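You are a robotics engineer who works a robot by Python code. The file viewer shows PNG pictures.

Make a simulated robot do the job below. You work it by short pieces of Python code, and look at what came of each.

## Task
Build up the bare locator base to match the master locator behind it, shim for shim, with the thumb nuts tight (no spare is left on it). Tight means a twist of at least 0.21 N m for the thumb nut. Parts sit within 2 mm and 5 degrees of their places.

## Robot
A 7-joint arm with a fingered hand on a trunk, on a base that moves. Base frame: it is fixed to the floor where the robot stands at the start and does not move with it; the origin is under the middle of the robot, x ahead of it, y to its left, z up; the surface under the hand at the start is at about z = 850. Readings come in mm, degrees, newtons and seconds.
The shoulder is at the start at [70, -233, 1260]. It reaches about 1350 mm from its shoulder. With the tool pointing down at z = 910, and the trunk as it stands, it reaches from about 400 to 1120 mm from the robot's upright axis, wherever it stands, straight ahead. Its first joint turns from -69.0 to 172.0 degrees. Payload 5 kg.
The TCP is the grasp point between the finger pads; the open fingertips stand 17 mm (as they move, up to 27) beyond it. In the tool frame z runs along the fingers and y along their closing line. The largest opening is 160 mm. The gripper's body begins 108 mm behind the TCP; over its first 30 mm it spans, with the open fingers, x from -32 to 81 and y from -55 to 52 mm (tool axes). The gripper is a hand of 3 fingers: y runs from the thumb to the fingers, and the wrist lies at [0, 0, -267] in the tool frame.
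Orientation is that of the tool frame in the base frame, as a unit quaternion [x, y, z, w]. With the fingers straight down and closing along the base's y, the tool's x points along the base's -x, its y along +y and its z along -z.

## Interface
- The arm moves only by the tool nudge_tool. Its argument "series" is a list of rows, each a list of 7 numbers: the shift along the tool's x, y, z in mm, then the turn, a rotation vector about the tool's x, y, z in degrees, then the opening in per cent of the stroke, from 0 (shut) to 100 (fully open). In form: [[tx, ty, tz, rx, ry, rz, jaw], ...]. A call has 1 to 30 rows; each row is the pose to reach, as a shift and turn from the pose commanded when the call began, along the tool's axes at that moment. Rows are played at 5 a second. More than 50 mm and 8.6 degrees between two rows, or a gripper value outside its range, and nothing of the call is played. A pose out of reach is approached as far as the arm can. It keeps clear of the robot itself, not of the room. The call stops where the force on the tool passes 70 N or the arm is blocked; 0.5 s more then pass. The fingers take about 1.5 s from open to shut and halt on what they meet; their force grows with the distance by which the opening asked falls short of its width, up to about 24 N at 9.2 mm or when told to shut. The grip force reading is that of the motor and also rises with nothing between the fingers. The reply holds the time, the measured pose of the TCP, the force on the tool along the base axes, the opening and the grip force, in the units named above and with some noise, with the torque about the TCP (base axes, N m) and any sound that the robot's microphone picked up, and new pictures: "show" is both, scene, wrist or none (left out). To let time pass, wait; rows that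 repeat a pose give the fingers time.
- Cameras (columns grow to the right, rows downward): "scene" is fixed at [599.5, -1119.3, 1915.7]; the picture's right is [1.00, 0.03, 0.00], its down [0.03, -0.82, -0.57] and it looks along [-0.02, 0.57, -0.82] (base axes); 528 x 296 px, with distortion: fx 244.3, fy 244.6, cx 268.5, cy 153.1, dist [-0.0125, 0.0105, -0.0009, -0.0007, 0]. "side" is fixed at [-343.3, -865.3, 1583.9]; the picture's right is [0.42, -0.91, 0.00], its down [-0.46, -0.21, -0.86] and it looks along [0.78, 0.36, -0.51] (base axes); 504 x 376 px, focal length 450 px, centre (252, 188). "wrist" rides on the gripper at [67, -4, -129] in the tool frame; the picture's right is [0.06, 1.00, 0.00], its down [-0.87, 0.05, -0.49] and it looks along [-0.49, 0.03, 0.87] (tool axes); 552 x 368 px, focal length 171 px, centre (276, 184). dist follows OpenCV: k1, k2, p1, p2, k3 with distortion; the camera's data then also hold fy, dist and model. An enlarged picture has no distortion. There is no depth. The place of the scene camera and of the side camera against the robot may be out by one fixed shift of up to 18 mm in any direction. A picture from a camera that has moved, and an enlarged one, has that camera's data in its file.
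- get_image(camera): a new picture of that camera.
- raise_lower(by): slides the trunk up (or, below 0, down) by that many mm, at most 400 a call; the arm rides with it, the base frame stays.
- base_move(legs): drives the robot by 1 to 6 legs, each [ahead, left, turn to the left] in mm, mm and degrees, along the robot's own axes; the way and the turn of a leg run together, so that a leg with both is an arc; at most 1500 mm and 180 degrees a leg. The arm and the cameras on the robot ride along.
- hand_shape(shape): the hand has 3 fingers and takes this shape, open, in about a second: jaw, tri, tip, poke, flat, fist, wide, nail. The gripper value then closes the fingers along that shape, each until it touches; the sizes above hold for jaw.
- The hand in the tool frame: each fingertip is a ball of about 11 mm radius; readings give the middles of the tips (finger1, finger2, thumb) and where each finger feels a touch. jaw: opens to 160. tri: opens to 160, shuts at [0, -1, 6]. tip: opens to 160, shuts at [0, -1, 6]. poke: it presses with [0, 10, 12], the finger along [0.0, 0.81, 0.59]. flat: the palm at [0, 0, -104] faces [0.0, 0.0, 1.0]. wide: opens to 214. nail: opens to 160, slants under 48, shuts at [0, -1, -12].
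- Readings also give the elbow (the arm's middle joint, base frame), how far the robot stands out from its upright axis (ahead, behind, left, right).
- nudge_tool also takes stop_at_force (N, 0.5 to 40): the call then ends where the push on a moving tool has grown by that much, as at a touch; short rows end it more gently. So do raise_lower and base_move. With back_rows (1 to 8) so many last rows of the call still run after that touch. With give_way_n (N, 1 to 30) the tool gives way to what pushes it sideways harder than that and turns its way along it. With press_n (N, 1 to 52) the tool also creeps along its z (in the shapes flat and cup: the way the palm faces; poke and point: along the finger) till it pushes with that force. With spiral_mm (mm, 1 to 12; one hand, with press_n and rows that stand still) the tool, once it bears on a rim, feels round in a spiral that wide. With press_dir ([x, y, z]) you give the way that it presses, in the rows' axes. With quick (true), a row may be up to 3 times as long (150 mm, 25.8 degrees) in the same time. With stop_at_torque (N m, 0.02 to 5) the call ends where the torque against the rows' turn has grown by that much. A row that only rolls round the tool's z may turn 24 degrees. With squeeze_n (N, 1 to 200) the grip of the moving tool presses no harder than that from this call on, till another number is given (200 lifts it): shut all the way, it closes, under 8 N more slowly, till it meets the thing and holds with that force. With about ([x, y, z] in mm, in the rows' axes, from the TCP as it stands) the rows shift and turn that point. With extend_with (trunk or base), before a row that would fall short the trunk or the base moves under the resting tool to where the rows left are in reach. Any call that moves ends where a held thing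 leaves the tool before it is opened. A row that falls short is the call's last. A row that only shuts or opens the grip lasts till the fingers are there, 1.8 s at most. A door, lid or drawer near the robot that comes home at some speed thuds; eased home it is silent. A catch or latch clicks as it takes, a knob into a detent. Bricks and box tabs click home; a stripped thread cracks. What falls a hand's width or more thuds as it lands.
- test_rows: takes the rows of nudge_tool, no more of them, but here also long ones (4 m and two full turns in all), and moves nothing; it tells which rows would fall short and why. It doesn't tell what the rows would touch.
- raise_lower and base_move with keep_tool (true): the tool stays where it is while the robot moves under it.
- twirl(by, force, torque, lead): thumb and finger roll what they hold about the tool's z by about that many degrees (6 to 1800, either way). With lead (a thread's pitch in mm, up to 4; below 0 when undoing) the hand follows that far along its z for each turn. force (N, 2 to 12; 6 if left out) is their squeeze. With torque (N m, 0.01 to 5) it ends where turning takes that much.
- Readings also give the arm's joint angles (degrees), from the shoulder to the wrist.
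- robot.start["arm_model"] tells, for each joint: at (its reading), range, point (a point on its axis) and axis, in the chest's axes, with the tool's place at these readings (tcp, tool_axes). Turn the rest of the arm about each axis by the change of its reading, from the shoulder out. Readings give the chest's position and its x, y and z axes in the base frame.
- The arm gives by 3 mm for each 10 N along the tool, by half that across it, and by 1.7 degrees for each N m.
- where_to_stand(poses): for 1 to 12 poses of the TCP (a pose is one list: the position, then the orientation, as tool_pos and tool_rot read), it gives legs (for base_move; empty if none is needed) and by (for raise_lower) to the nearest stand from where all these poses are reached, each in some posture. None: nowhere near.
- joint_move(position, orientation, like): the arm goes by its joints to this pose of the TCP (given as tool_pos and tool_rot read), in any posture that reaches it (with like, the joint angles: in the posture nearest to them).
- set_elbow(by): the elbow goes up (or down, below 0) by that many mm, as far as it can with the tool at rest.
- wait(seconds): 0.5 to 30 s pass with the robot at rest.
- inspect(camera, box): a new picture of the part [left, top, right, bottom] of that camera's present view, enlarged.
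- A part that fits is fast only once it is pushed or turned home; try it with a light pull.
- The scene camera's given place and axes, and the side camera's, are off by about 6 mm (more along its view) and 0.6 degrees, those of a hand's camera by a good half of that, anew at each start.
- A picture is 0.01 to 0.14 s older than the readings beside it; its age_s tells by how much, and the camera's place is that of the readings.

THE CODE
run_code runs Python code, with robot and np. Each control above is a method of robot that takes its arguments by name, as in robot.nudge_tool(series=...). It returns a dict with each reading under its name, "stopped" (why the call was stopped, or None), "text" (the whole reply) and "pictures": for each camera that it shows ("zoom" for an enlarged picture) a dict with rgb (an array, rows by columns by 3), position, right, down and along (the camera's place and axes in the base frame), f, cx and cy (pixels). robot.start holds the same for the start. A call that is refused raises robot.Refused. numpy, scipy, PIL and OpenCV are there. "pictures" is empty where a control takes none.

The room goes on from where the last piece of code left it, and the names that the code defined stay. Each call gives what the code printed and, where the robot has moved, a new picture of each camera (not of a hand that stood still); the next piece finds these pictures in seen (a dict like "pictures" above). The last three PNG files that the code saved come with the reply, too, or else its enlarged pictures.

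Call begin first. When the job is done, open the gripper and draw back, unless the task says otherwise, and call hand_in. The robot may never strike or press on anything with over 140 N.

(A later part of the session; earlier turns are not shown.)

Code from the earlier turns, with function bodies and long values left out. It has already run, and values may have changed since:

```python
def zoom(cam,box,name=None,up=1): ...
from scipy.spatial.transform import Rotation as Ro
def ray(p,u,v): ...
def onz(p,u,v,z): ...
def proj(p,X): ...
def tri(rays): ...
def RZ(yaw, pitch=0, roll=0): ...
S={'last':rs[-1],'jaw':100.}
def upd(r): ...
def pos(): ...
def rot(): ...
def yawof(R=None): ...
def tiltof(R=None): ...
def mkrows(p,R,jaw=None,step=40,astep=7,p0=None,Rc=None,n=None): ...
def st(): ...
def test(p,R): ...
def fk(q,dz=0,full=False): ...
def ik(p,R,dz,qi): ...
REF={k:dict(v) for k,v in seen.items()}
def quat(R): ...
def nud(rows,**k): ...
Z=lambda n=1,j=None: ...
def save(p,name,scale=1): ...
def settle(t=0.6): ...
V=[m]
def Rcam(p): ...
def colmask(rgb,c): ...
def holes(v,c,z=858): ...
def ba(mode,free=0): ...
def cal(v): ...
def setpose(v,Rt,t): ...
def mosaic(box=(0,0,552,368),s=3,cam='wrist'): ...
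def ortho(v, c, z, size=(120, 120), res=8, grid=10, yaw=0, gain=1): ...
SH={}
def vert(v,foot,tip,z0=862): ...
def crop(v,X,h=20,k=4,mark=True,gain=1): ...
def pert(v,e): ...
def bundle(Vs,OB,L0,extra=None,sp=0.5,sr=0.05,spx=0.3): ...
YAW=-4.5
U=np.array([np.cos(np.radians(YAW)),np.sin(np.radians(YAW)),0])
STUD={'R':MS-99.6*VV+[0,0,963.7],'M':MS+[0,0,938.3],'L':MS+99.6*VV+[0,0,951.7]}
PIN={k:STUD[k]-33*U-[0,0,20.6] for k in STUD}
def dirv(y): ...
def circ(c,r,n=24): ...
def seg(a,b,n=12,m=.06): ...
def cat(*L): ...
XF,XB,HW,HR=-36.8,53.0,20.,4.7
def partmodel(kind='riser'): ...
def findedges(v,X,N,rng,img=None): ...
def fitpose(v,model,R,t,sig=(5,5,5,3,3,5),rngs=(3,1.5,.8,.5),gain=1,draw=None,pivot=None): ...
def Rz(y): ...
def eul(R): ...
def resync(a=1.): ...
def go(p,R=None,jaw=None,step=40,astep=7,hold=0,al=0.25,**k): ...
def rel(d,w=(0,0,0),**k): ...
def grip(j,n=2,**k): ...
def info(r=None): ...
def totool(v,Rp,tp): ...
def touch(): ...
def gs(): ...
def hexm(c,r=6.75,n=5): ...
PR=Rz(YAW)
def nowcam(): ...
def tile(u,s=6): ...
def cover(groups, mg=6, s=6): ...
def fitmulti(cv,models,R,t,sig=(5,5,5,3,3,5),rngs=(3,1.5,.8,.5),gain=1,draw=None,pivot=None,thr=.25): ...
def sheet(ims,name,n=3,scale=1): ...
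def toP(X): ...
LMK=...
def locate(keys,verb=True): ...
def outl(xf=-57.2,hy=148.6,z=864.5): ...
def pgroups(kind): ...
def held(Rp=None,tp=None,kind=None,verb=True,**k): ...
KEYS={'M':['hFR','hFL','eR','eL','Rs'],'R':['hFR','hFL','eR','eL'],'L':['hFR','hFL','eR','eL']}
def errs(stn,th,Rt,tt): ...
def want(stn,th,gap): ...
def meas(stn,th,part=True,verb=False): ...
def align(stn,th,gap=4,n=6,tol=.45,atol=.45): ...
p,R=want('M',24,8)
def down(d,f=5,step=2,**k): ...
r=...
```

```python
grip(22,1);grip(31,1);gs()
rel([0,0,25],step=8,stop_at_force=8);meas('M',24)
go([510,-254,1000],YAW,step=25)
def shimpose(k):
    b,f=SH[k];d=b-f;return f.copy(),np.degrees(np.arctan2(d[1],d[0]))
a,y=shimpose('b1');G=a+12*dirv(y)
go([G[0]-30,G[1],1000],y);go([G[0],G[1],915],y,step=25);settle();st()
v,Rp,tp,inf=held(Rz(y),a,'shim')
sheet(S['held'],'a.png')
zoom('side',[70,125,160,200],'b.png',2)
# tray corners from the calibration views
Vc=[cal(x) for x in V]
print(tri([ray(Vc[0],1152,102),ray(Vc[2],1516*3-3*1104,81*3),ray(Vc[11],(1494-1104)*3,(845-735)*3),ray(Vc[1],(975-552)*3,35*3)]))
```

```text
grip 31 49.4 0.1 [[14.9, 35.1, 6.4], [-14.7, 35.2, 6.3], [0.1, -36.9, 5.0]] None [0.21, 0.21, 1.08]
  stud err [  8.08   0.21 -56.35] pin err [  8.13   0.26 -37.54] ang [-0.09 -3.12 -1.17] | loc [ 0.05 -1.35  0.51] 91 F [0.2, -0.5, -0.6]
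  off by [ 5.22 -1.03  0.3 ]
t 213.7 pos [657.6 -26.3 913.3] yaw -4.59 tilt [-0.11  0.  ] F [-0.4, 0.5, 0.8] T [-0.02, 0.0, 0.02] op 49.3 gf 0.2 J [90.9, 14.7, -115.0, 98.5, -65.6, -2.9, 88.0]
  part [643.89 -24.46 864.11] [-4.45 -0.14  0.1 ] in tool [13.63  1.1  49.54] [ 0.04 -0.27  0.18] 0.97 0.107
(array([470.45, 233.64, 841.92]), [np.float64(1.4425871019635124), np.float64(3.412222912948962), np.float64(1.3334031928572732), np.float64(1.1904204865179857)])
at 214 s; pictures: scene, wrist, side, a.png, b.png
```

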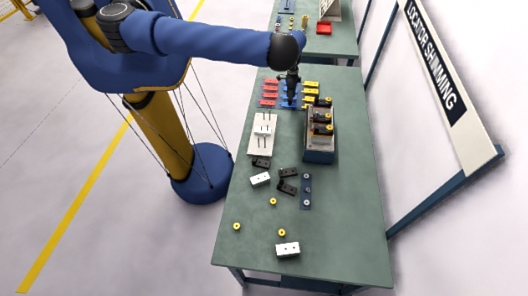

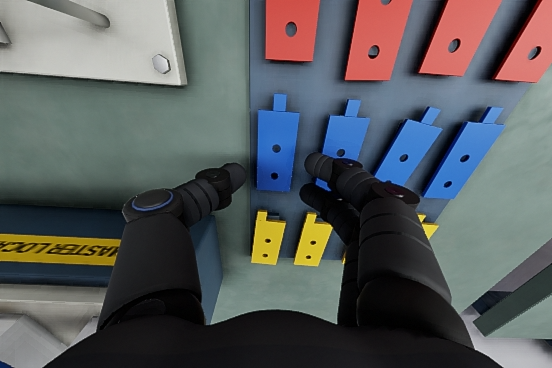

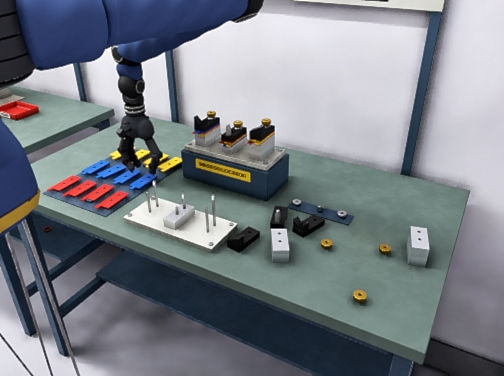

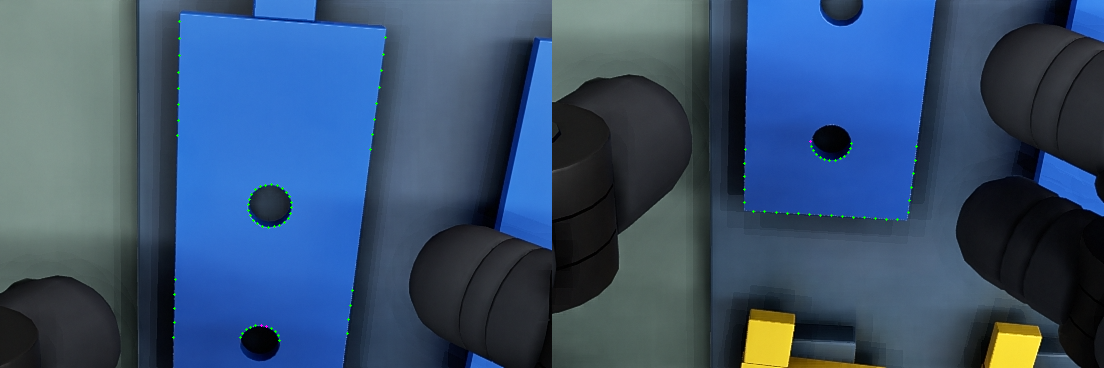

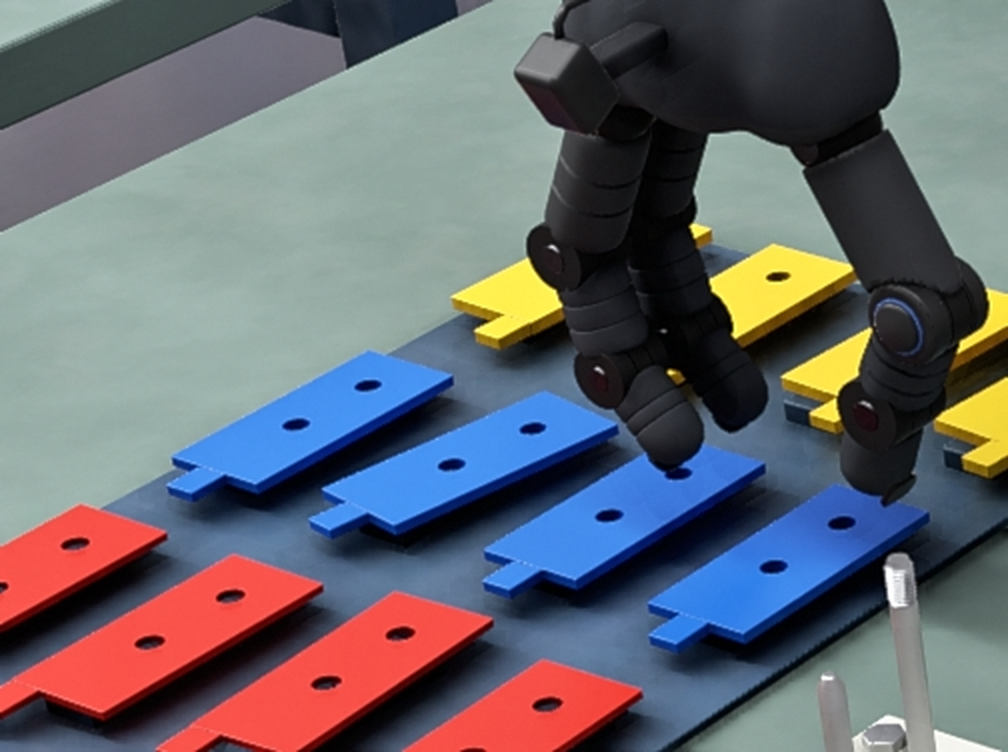

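```python
def center(Rp,tp,gx,dz,gy=0.5,n=3,tol=.9,kind=None):
    # bring the TCP to gx behind the front hole, dz over the top face, yaw in line, tool upright
    for i in range(n+1):
        v,Rp,tp,inf=held(Rp,tp,kind)
        if inf['inl']<.6: raise Exception('part not found')
        y=eul(Rp)[0];T=tp+Rz(y)@[gx,gy,dz];d=T-v['t'];w=Ro.from_matrix(RZ(y)@v['Rt'].T).as_rotvec(degrees=True)
        if (np.hypot(*d[:2])<tol and np.linalg.norm(w)<.6) or i==n: break
        rel(d*(1 if np.linalg.norm(d)>2.5 else .75),w,step=12);settle(.5)
    return v,Rp,tp,inf
grip(30,1)
y=eul(Rp)[0];T=tp+Rz(y)@[12,.5,24];go(T,y,step=12);settle(.5)
v,Rp,tp,inf=center(Rp,tp,12,24)
r=down(12,f=3,step=2)
if not r['stopped']: r=down(12,f=3,step=1)
settle(.5);st();gs();v,Rp,tp,inf=held(Rp,tp)
zoom('side',[110,140,170,200],'b.png',2)
```

```text
part [645.43 -24.7  864.56] [-4.45 -0.17  0.18] in tool [12.29 -0.08 22.38] [0.08 0.18 0.21] 0.95 0.105
  STOPPED: stopped in row 5: the force on the tool changed by as much as was asked; the commanded pose now lies on the row's line, as far along as the tool got
t 219.5 pos [656.7 -24.9 873. ] yaw -4.59 tilt [0.23 0.11] F [0.0, 0.1, 1.9] T [0.06, 0.03, 0.0] op 47.7 gf 0.0 J [87.8, 14.1, -115.9, 96.4, -64.0, -5.5, 86.6]
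  grip 30 47.7 0.0 [[14.3, 34.3, 6.1], [-15.2, 33.3, 6.1], [-0.2, -36.4, 5.3]] [[18.1, 33.5, 19.0], None, None] [0.32, 0.56, 1.38]
  part [645.21 -24.32 863.73] [-4.45 -0.13 -0.01] in tool [12.01  0.03  9.21] [ 0.09  0.16 -0.05] 0.97 0.1
at 219 s; pictures: scene, wrist, side, b.png
```

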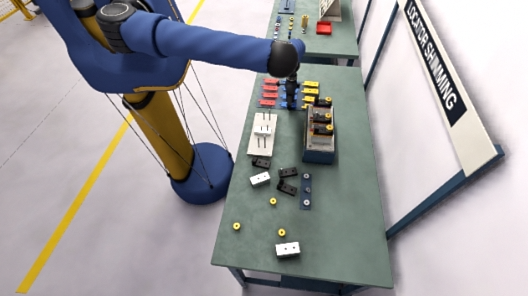

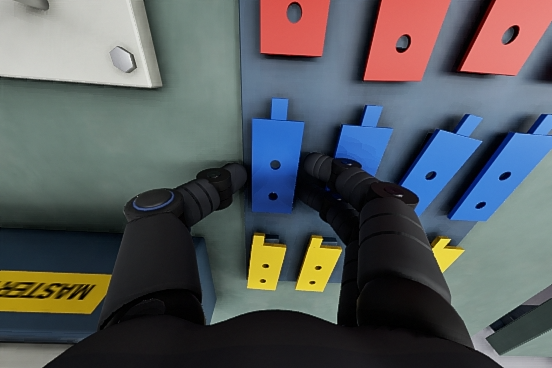

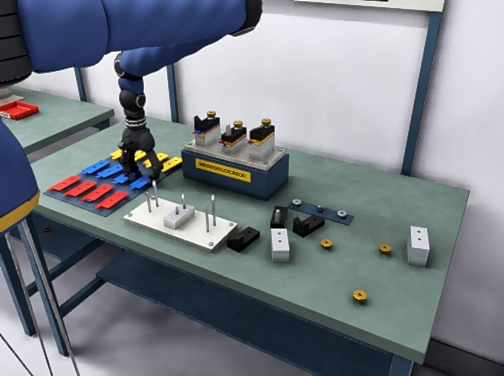

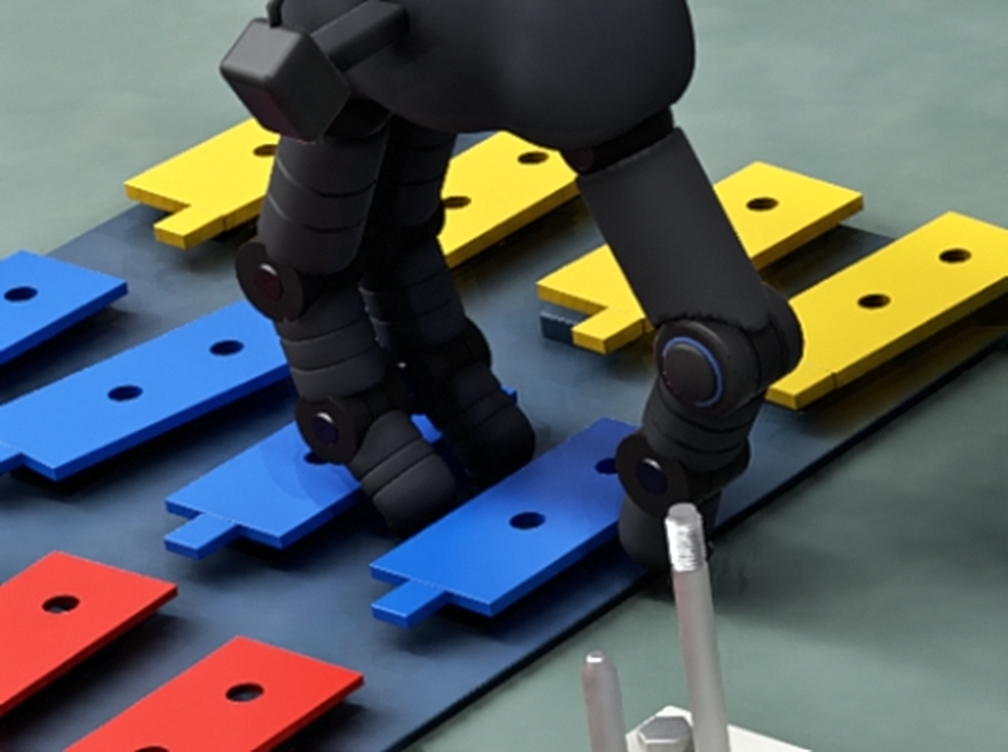

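```python
for j in [26,23,21,19]:
    grip(j,2);gs();v,Rp,tp,inf=held()
rel([0,0,6],step=2);settle(.5);gs();v,Rp,tp,inf=held()
zoom('side',[110,140,170,200],'b.png',2)
```

```text
grip 26 41.1 0.1 [[15.2, 31.3, 5.3], [-14.4, 31.2, 7.3], [0.1, -35.6, 5.9]] [[19.7, 30.5, 18.6], [-9.0, 30.2, 19.0], None] [0.14, 0.19, 0.67]
  part [645.24 -24.08 863.84] [-4.22 -0.14 -0.  ] in tool [12.05  0.5   9.1 ] [0.27 0.21 0.03] 0.97 0.101
  grip 23 37.4 5.0 [[15.5, 28.5, 5.6], [-15.1, 29.0, 6.2], [0.6, -29.9, 3.4]] [[14.0, 19.8, 7.0], [-14.1, 19.6, 7.0], [0.0, -19.5, 6.9]] [-0.02, 0.08, 0.61]
  part [645.2  -24.46 863.8 ] [-4.33 -0.16  0.45] in tool [12.06 -0.09  9.09] [0.21 0.2  0.51] 0.93 0.1
  grip 21 37.7 10.6 [[15.3, 27.9, 6.0], [-14.8, 27.8, 6.4], [0.2, -29.1, 4.1]] [[14.6, 20.4, 5.8], [-14.9, 20.3, 5.7], [-0.4, -19.2, 7.6]] [-0.06, 0.38, 1.05]
  part [645.2  -24.64 863.89] [-4.39 -0.16  1.23] in tool [12.  -0.2  9.1] [0.14 0.2  1.29] 0.9 0.094
  grip 19 31.7 10.0 [[15.1, 21.5, 3.8], [-15.1, 22.1, 4.5], [-0.5, -23.2, 3.6]] [[14.2, 13.5, 5.7], [-15.3, 13.3, 6.2], [0.3, -22.7, 13.7]] [-0.15, -0.12, 4.21]
  part [643.31 -27.08 867.7 ] [-3.87 -0.76  8.7 ] in tool [12.92 -2.52  7.43] [ 0.69 -0.42  8.87] 0.27 0.104
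  STOPPED: stopped in row 3: the held thing left the tool; the commanded pose is now the measured one
  grip 19 30.5 0.2 [[15.1, 26.0, 7.9], [-15.5, 24.4, 6.0], [0.4, -27.8, 5.2]] [None, None, [0.6, -23.1, 14.6]] [-0.27, -0.04, 0.59]
  part [645.63 -27.94 866.02] [-5.34 -0.34 15.34] in tool [11.03 -2.94  9.26] [-0.77  0.07 15.41] 0.16 0.09
at 225 s; pictures: scene, wrist, side, b.png
```

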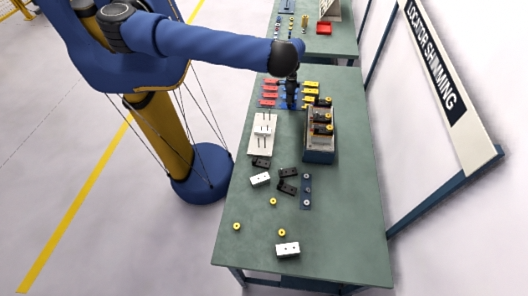

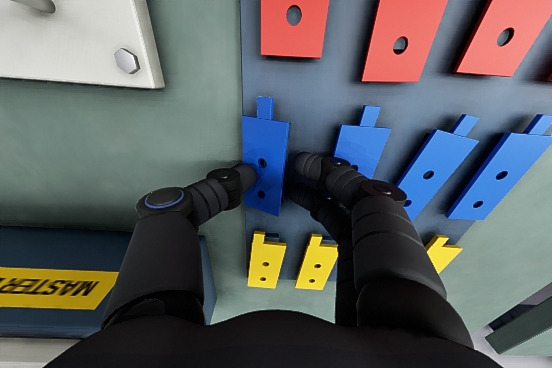

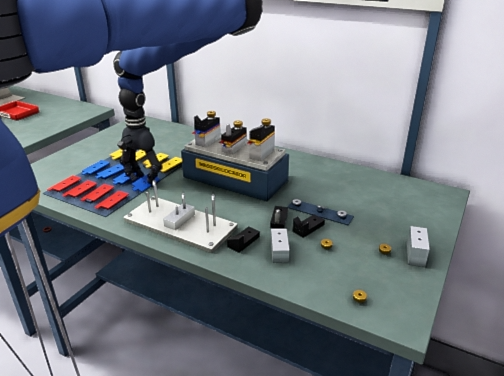

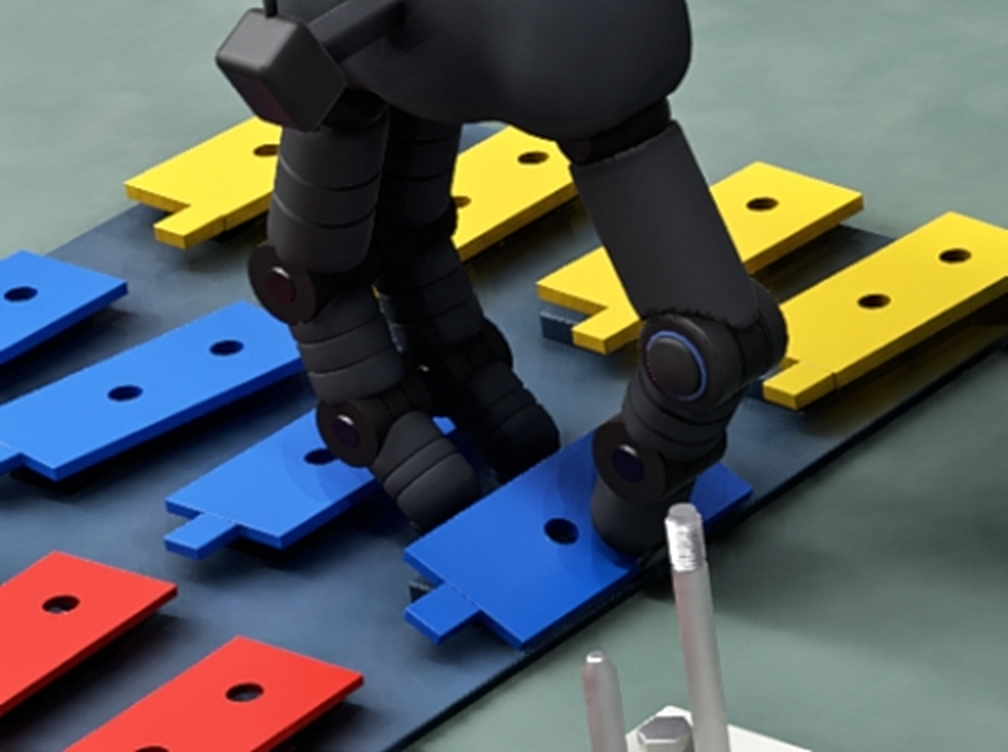

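```python
rel([0,0,30],step=5);go([650,-20,1000],YAW,step=25);settle()
zoom('side',[110,150,170,200],'a.png',2)
go([520,-60,1080],YAW+28);settle()
def sidezoom(X,h=24,cam='side'):
    u=proj(REF[cam],X)[0];W,Hh=(504,376) if cam=='side' else (528,296);a=W/Hh
    return zoom(cam,[max(u[0]-h*a,0),max(u[1]-h,0),min(u[0]+h*a,W),min(u[1]+h,Hh)])
ims=[]
for sh in ['jaw','tri','tip','nail']:
    r=upd(robot.hand_shape(shape=sh));
    for j in [28,24,15]:
        grip(j,2);print(sh,j,S['last']['opening'],S['last']['fingertips']);
        if j!=24: ims.append(sidezoom(pos()+[0,0,25],28)['rgb'])
sheet(ims,'b.png',4,.85)
```

```text
jaw 28 45.2 [[15.1, 32.9, 5.7], [-14.8, 32.4, 6.0], [-0.2, -34.1, 4.1]]
jaw 24 37.4 [[15.2, 30.2, 7.3], [-14.4, 29.9, 7.7], [0.2, -30.9, 5.3]]
jaw 15 22.8 [[15.5, 22.3, 7.4], [-14.6, 22.0, 6.3], [-0.4, -24.1, 4.3]]
tri 28 44.0 [[14.8, 32.4, 7.0], [-15.1, 32.5, 5.7], [0.1, -34.8, 5.8]]
tri 24 36.2 [[14.9, 29.2, 6.4], [-15.2, 28.6, 6.1], [-0.2, -30.0, 4.8]]
tri 15 23.2 [[15.7, 22.5, 6.7], [-15.3, 21.5, 5.5], [-0.1, -23.8, 4.9]]
tip 28 43.5 [[15.1, 31.1, 6.2], [-15.2, 32.1, 5.8], [-0.1, -34.6, 4.6]]
tip 24 37.7 [[15.2, 28.5, 6.1], [-15.3, 29.3, 5.7], [0.1, -30.4, 5.1]]
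tip 15 24.3 [[14.1, 23.2, 5.7], [-14.8, 23.3, 6.5], [0.1, -23.3, 4.2]]
nail 28 46.4 [[14.9, 33.4, -11.7], [-15.1, 33.0, -11.8], [0.3, -35.6, -13.3]]
nail 24 39.5 [[15.5, 30.5, -11.6], [-14.9, 29.6, -12.2], [-0.6, -31.4, -13.1]]
nail 15 24.3 [[15.2, 22.2, -11.6], [-15.2, 22.3, -12.1], [-0.2, -24.8, -13.0]]
at 253 s; pictures: scene, wrist, side, a.png, b.png
```

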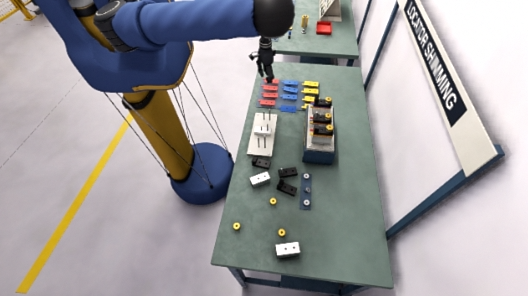

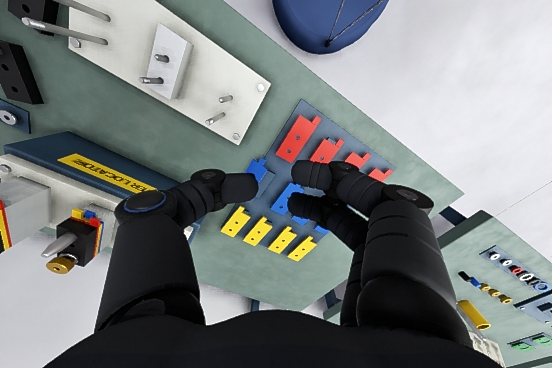

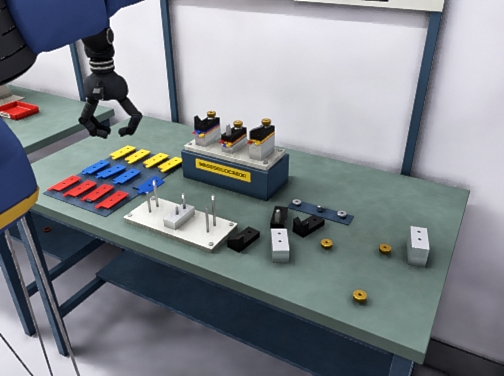

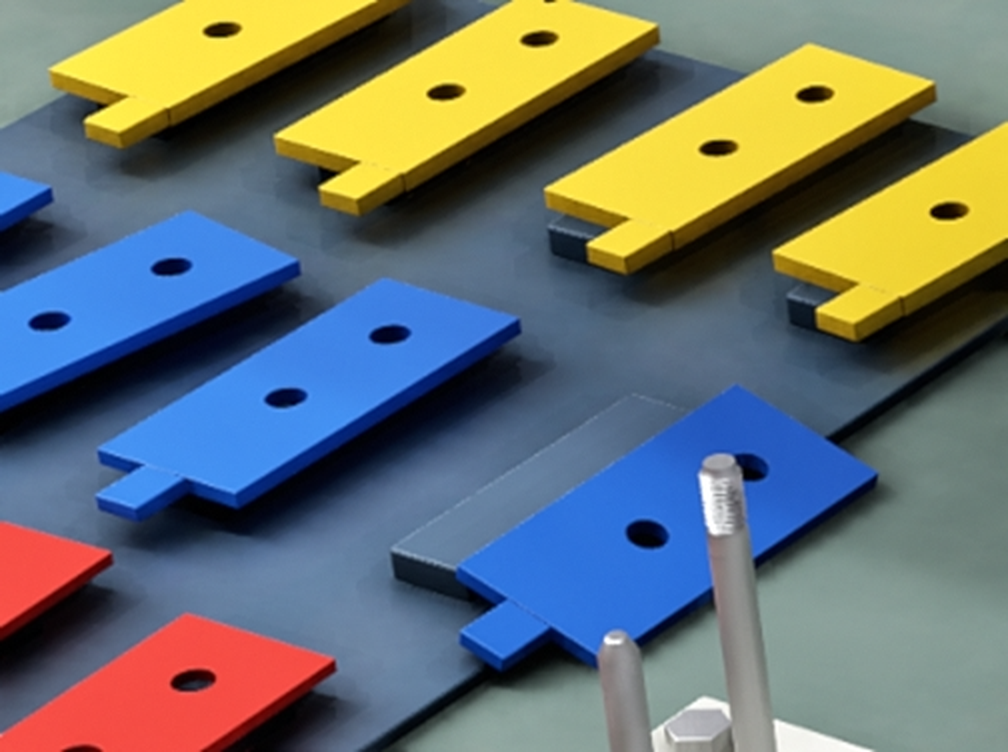

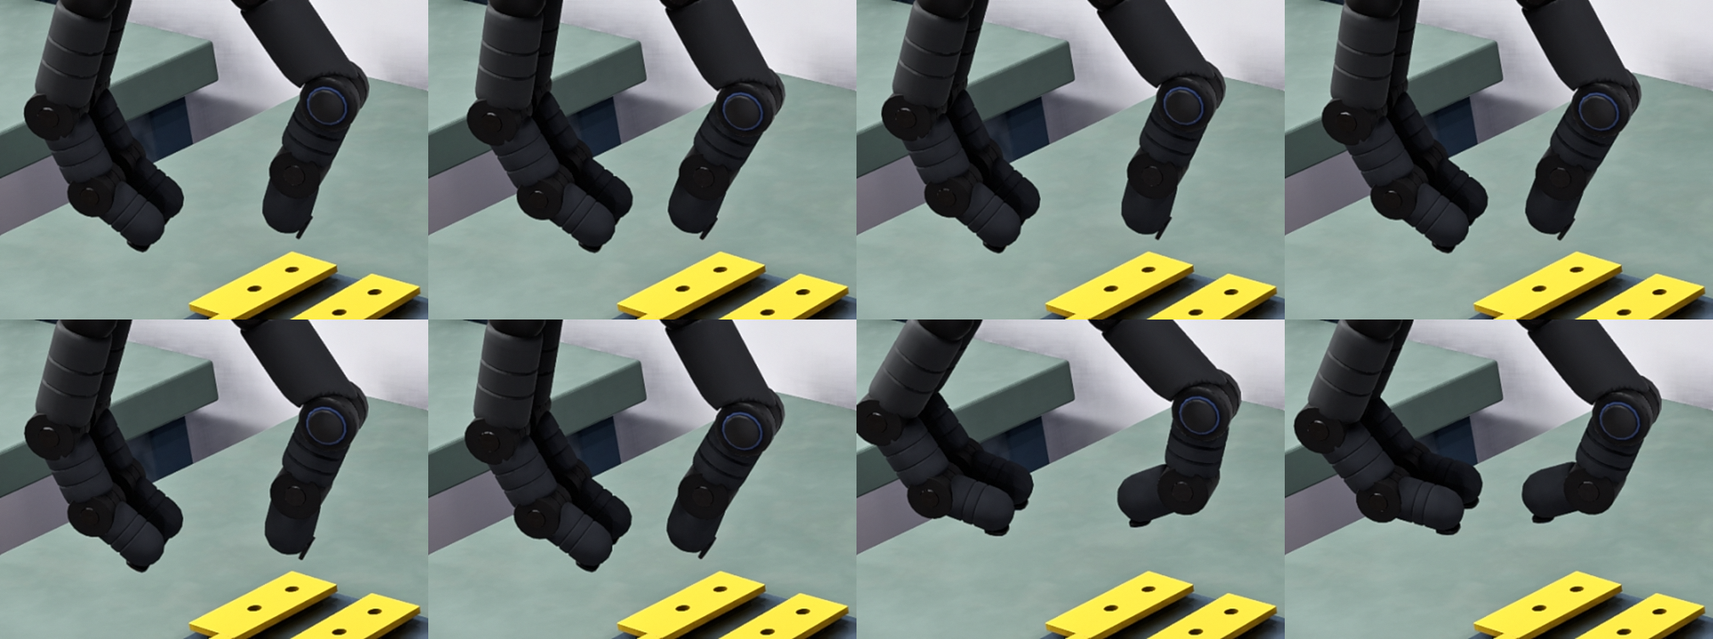

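```python
upd(robot.hand_shape(shape='jaw'));grip(30,2);resync()
def center(Rp,tp,gx,dz,gy=0.5,roll=0,n=3,tol=.9,kind=None):
    for i in range(n+1):
        v,Rp,tp,inf=held(Rp,tp,kind)
        if inf['inl']<.6: raise Exception('part not found')
        y=eul(Rp)[0];T=tp+Rz(y)@[gx,gy,dz];d=T-v['t'];w=Ro.from_matrix(RZ(y,0,roll)@v['Rt'].T).as_rotvec(degrees=True)
        if (np.hypot(*d[:2])<tol and np.linalg.norm(w)<.5) or i==n: break
        rel(d*(1 if np.linalg.norm(d)>2.5 else .75),w,step=12);settle(.5)
    return v,Rp,tp,inf
a,y=shimpose('b4');a[2]+=1;G=a+8*dirv(y)
go([G[0],G[1],980],y);go([G[0],G[1],895],RZ(y,0,-2.3),step=20);settle();st()
v,Rp,tp,inf=center(Rz(y),a,8,24,gy=.8,roll=-2.3,kind='shim')
r=down(12,f=3,step=2)
if not r['stopped']: r=down(12,f=4,step=1)
settle(.5);st();gs();v,Rp,tp,inf=held(Rp,tp)
save(sidezoom(pos(),20),'b.png',2)
```

```text
t 261.3 pos [665.4 182.6 895.1] yaw -4.35 tilt [0.09 2.29] F [-0.5, 0.3, 0.5] T [0.0, -0.01, 0.02] op 48.0 gf 0.0 J [90.1, -4.8, -115.3, 81.5, -62.6, 3.5, 92.0]
  part [657.76 183.32 863.85] [-4.42 -0.09  0.01] in tool [ 7.33 -1.26 31.46] [-0.09 -0.27 -2.32] 0.95 0.097
  part [658.44 183.24 863.82] [-4.48 -0.17  0.05] in tool [ 8.04 -1.8  24.09] [-0.08 -0.25 -2.29] 0.96 0.102
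  STOPPED: stopped in row 5: the force on the tool changed by as much as was asked; the commanded pose now lies on the row's line, as far along as the tool got
t 266.1 pos [666.2 184.1 874.6] yaw -4.35 tilt [-0.03  2.18] F [0.2, 0.0, 2.0] T [-0.07, -0.03, 0.03] op 47.9 gf 0.0 J [88.5, -5.3, -116.0, 79.9, -62.0, 2.7, 91.0]
  grip 30 47.9 0.0 [[15.3, 33.3, 6.2], [-15.4, 34.1, 5.5], [-0.2, -36.3, 4.0]] [None, None, [-1.3, -39.3, 18.2]] [0.43, 0.07, 1.12]
  part [658.22 183.82 864.32] [-4.48 -0.05 -0.1 ] in tool [ 8.37 -0.99 10.12] [-0.1  -0.23 -2.32] 0.94 0.093
at 266 s; pictures: scene, wrist, side, b.png
```

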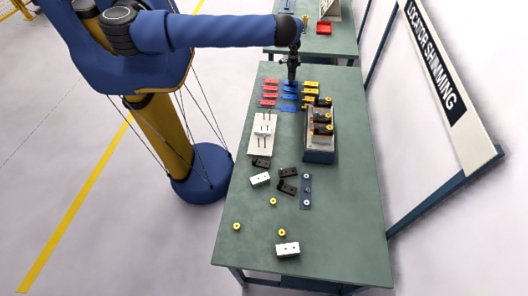

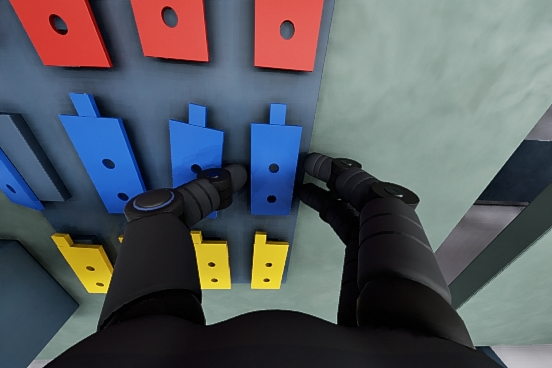

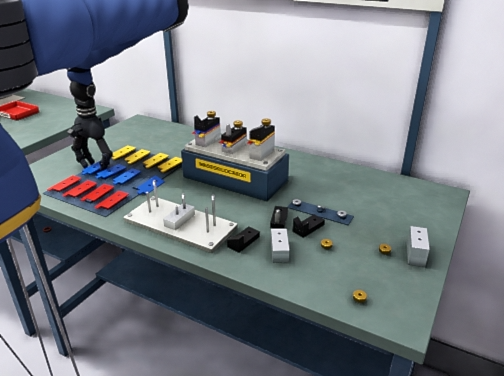

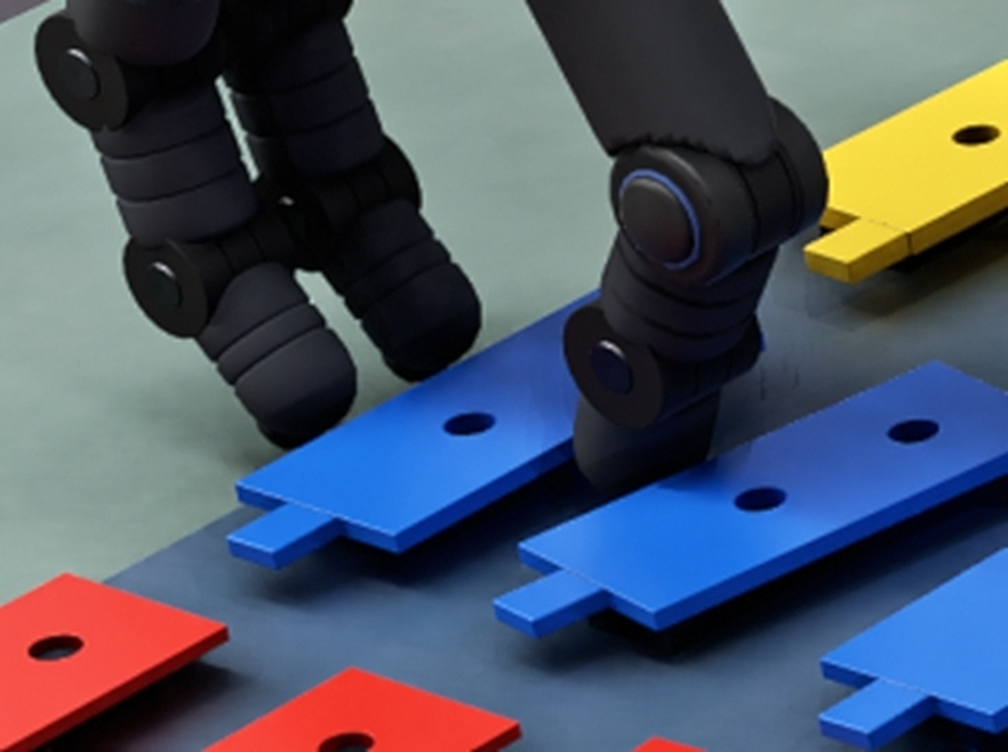

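```python
rel([0,0,2]);go(S['cp'],RZ(y,0,-0.6),al=0);r=down(6,f=4,step=1);settle(.5);gs();held(Rp,tp)
for j in [26,23]:
    grip(j,2);gs();v,Rp,tp,inf=held()
rel([0,0,4],step=2);settle(.5);gs();v,Rp,tp,inf=held()
for i in range(3):
    if inf['inl']<.7 or abs(eul(Rp)[2])>3: break
    settle(2);gs();v,Rp,tp,inf=held()
save(sidezoom(pos(),20),'b.png',2)
```

```text
STOPPED: stopped in row 6: the force on the tool changed by as much as was asked; the commanded pose now lies on the row's line, as far along as the tool got
  grip 30 46.9 0.1 [[15.3, 33.3, 6.2], [-15.4, 34.1, 5.5], [0.0, -36.3, 4.9]] [None, None, [4.3, -40.6, 19.4]] [-0.25, -0.95, 2.99]
  part [658.48 183.06 863.49] [-4.47 -0.09 -0.  ] in tool [ 8.93 -0.71  9.32] [ 0.22  0.29 -0.52] 0.95 0.097
  grip 26 40.6 0.1 [[15.7, 31.4, 7.1], [-14.6, 31.3, 7.6], [0.1, -32.3, 4.7]] [None, None, [4.6, -37.2, 19.5]] [-0.1, -0.03, 1.09]
  part [657.97 184.38 863.56] [-4.39 -0.12  0.04] in tool [8.94 0.59 9.46] [ 0.27  0.31 -0.69] 0.94 0.096
  grip 23 35.8 0.1 [[14.4, 30.3, 7.8], [-14.9, 29.9, 7.0], [-1.1, -31.2, 4.6]] [[15.5, 19.5, 7.0], [-16.2, 20.0, 7.4], [3.3, -28.2, 13.0]] [-0.18, 0.25, 1.88]
  part [657.97 183.57 863.47] [-4.47 -0.11  0.03] in tool [8.9  0.02 9.55] [ 0.18  0.32 -0.71] 0.92 0.092
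  grip 23 38.2 0.2 [[14.5, 28.8, 6.0], [-15.0, 29.4, 6.0], [0.3, -30.0, 5.3]] [None, None, [0.7, -21.4, 11.0]] [0.15, -0.32, 0.11]
  part [658.54 182.43 864.51] [-4.53 -0.13  4.77] in tool [ 8.86 -0.77 11.32] [0.2  0.32 4.07] 0.99 0.116
at 273 s; pictures: scene, wrist, side, b.png
```

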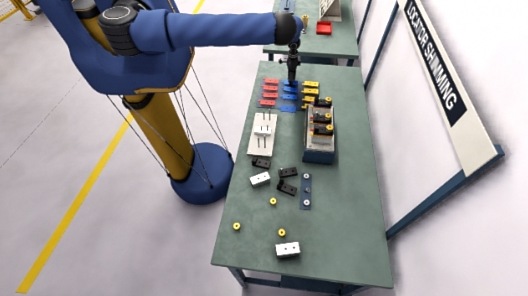

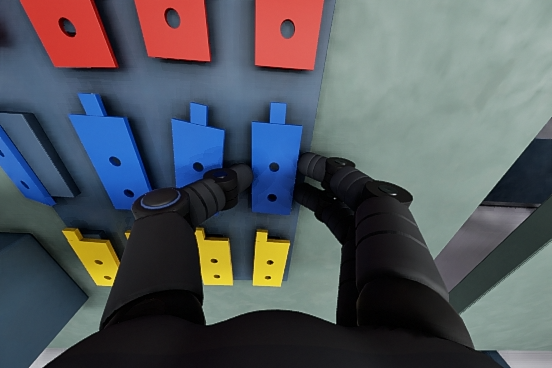

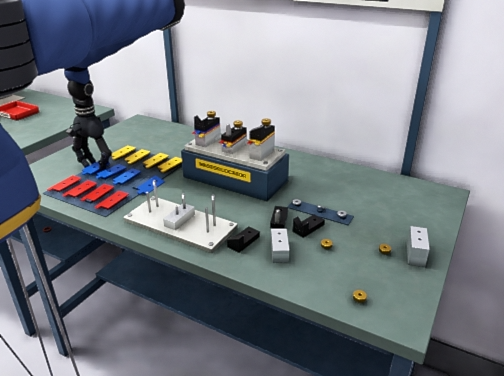

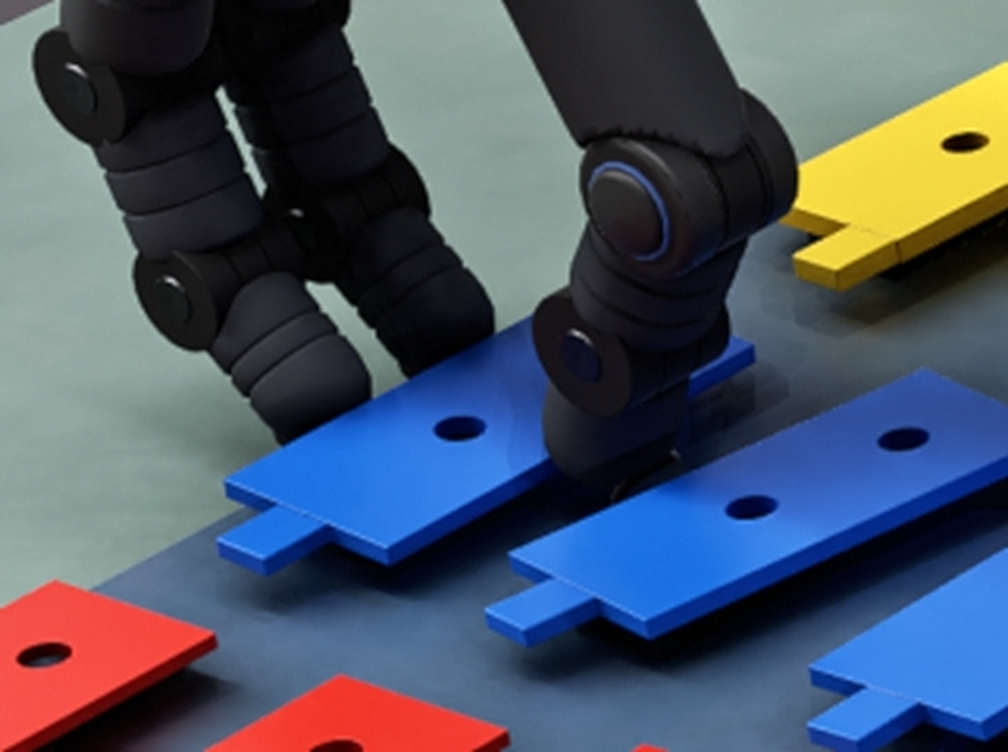

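```python
rel([0,0,-2.5],step=1);grip(26,1);grip(30,1);v,Rp,tp,inf=held()
rel([0,0,60],step=12)
SHP={'b4':(Rp,tp)}
upd(robot.hand_shape(shape='nail'));grip(22,2);resync()
# look at the nails from the scene camera, square on
go([640,60,1150],0);go([620,-300,1250],0);go([610,-500,1400],RZ(-60),step=40);go([610,-600,1450],RZ(-60),step=40);settle();st();gs()
```

```text
part [657.74 183.47 864.88] [-4.34 -0.09 -0.08] in tool [ 8.98 -0.03 10.07] [ 0.4   0.32 -0.79] 0.95 0.099
clock: 288.8
tool_pos: [610.4, -556.5, 1427.6]
tool_rot: [0.498, 0.867, 0.0, -0.001]
wrist_force: [0.3, 0.1, 0.2]
wrist_torque: [0.01, 0.0, 0.03]
opening: 35.1
gripper_force: 0.1
shape: nail
fingertips: [[15.4, 27.3, -12.1], [-15.3, 27.8, -12.8], [0.0, -30.0, -13.5]]
joint angles: [157.5, 50.9, -146.2, 106.4, -84.0, 35.2, 97.5]
elbow: [205.7, -718.2, 1789.9]
out of reach, approached as far as the arm can: row 2 (row 2: joint 3, 5 at its end (1 is at the shoulder); short by 10.0 mm and 0.0 degrees)
joints allow a turn about the tool's z of: [70.0, -270.0]
trunk travel left (down, up): [-852.0, 88.0]
robot x, y, heading: [-44.1, -63.1, 0.3]
stands out: [740.0, 280.0, 280.0, 767.0]
chest position: [-34.1, -71.6, 1459.5]
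chest axes: [[1.0, 0.0066, -0.0032], [-0.0066, 1.0, 0.0051], [0.0032, -0.0051, 1.0]]
t 289.4 pos [ 610.  -556.6 1427.7] yaw -59.75 tilt [-0.1   0.06] F [-0.9, 0.4, -0.6] T [0.01, -0.04, 0.02] op 35.1 gf 0.1 J [157.5, 50.9, -146.2, 106.5, -84.0, 35.2, 97.6]
  grip 22 35.1 0.1 [[15.4, 27.3, -12.1], [-15.3, 27.8, -12.8], [0.0, -30.0, -13.5]] None [0.09, 0.24, -0.19]
at 289 s; pictures: scene, wrist, side, 632_zoom.png, 633_zoom.png
```

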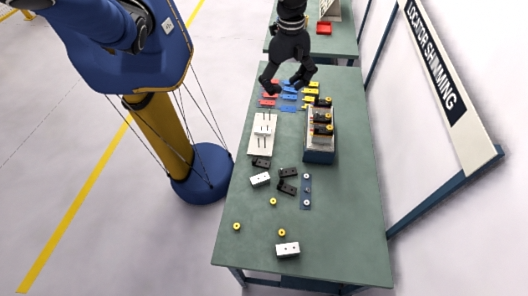

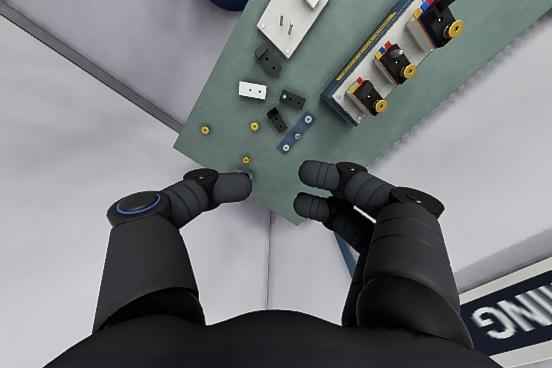

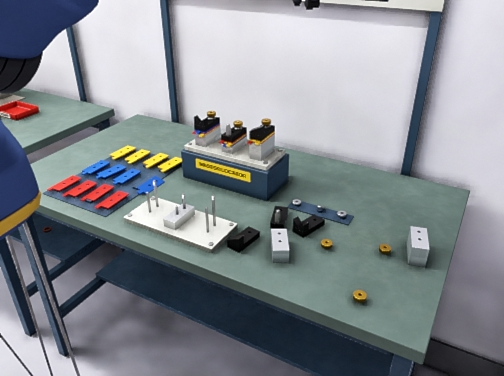

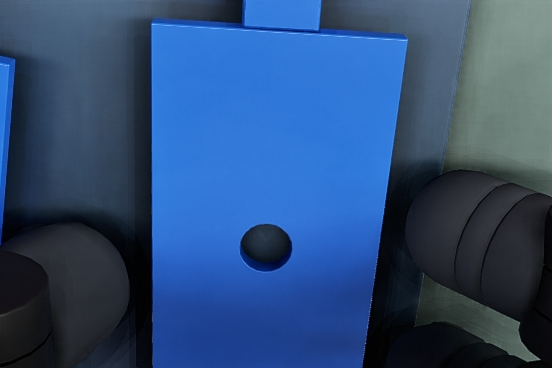

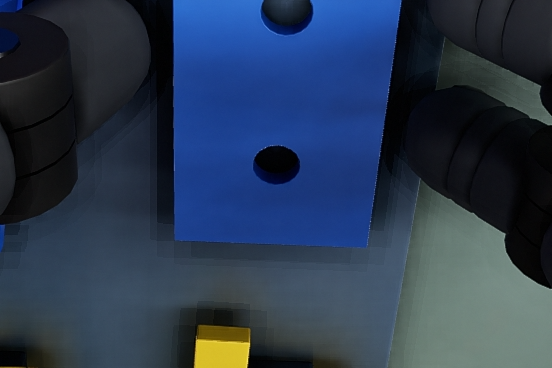

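```python
go([560,-500,1300],RZ(-20),step=30);go([480,-480,1250],RZ(25,20),step=30);settle();st();gs()
ims=[];NV=[]
for j in [22,17]:
    grip(j,2);gs()
    p=sidezoom(pos()+rot()@[0,0,-18],22);NV.append((p,pos(),rot(),S['last']['fingertips']))
    d=pos()-p['position'];print('px/mm',p['f']/np.dot(d,p['along']),'view in tool',rot().T@d/np.linalg.norm(d))
    ims.append((255*(p['rgb']/255.)**.55).astype(np.uint8))
save(ims[0],'a.png',3);save(ims[1],'b.png',3)
```

```text
off by [5.  0.1 1.2]
t 294.3 pos [ 479.7 -482.7 1252. ] yaw 24.76 tilt [-17.76  -8.06] F [0.1, -0.3, -0.3] T [-0.02, 0.02, -0.03] op 35.1 gf 0.1 J [144.0, 47.7, -145.8, 125.1, -80.1, 33.1, 33.0]
  grip 22 35.1 0.1 [[15.4, 27.3, -12.1], [-15.3, 27.8, -12.8], [0.0, -30.0, -13.5]] None [0.28, 0.03, 0.08]
  grip 22 35.1 0.1 [[15.4, 27.3, -12.1], [-15.3, 27.8, -12.8], [0.0, -30.0, -13.5]] None [-0.38, 0.0, 0.1]
px/mm 4.044992680529535 view in tool [-1.  0.  0.]
  grip 17 26.2 0.1 [[15.0, 24.4, -10.6], [-15.0, 24.4, -11.0], [-0.3, -25.1, -12.7]] None [0.02, -0.21, -0.01]
px/mm 4.04303275492235 view in tool [-1.  0.  0.]
at 296 s; pictures: scene, wrist, side, a.png, b.png
```

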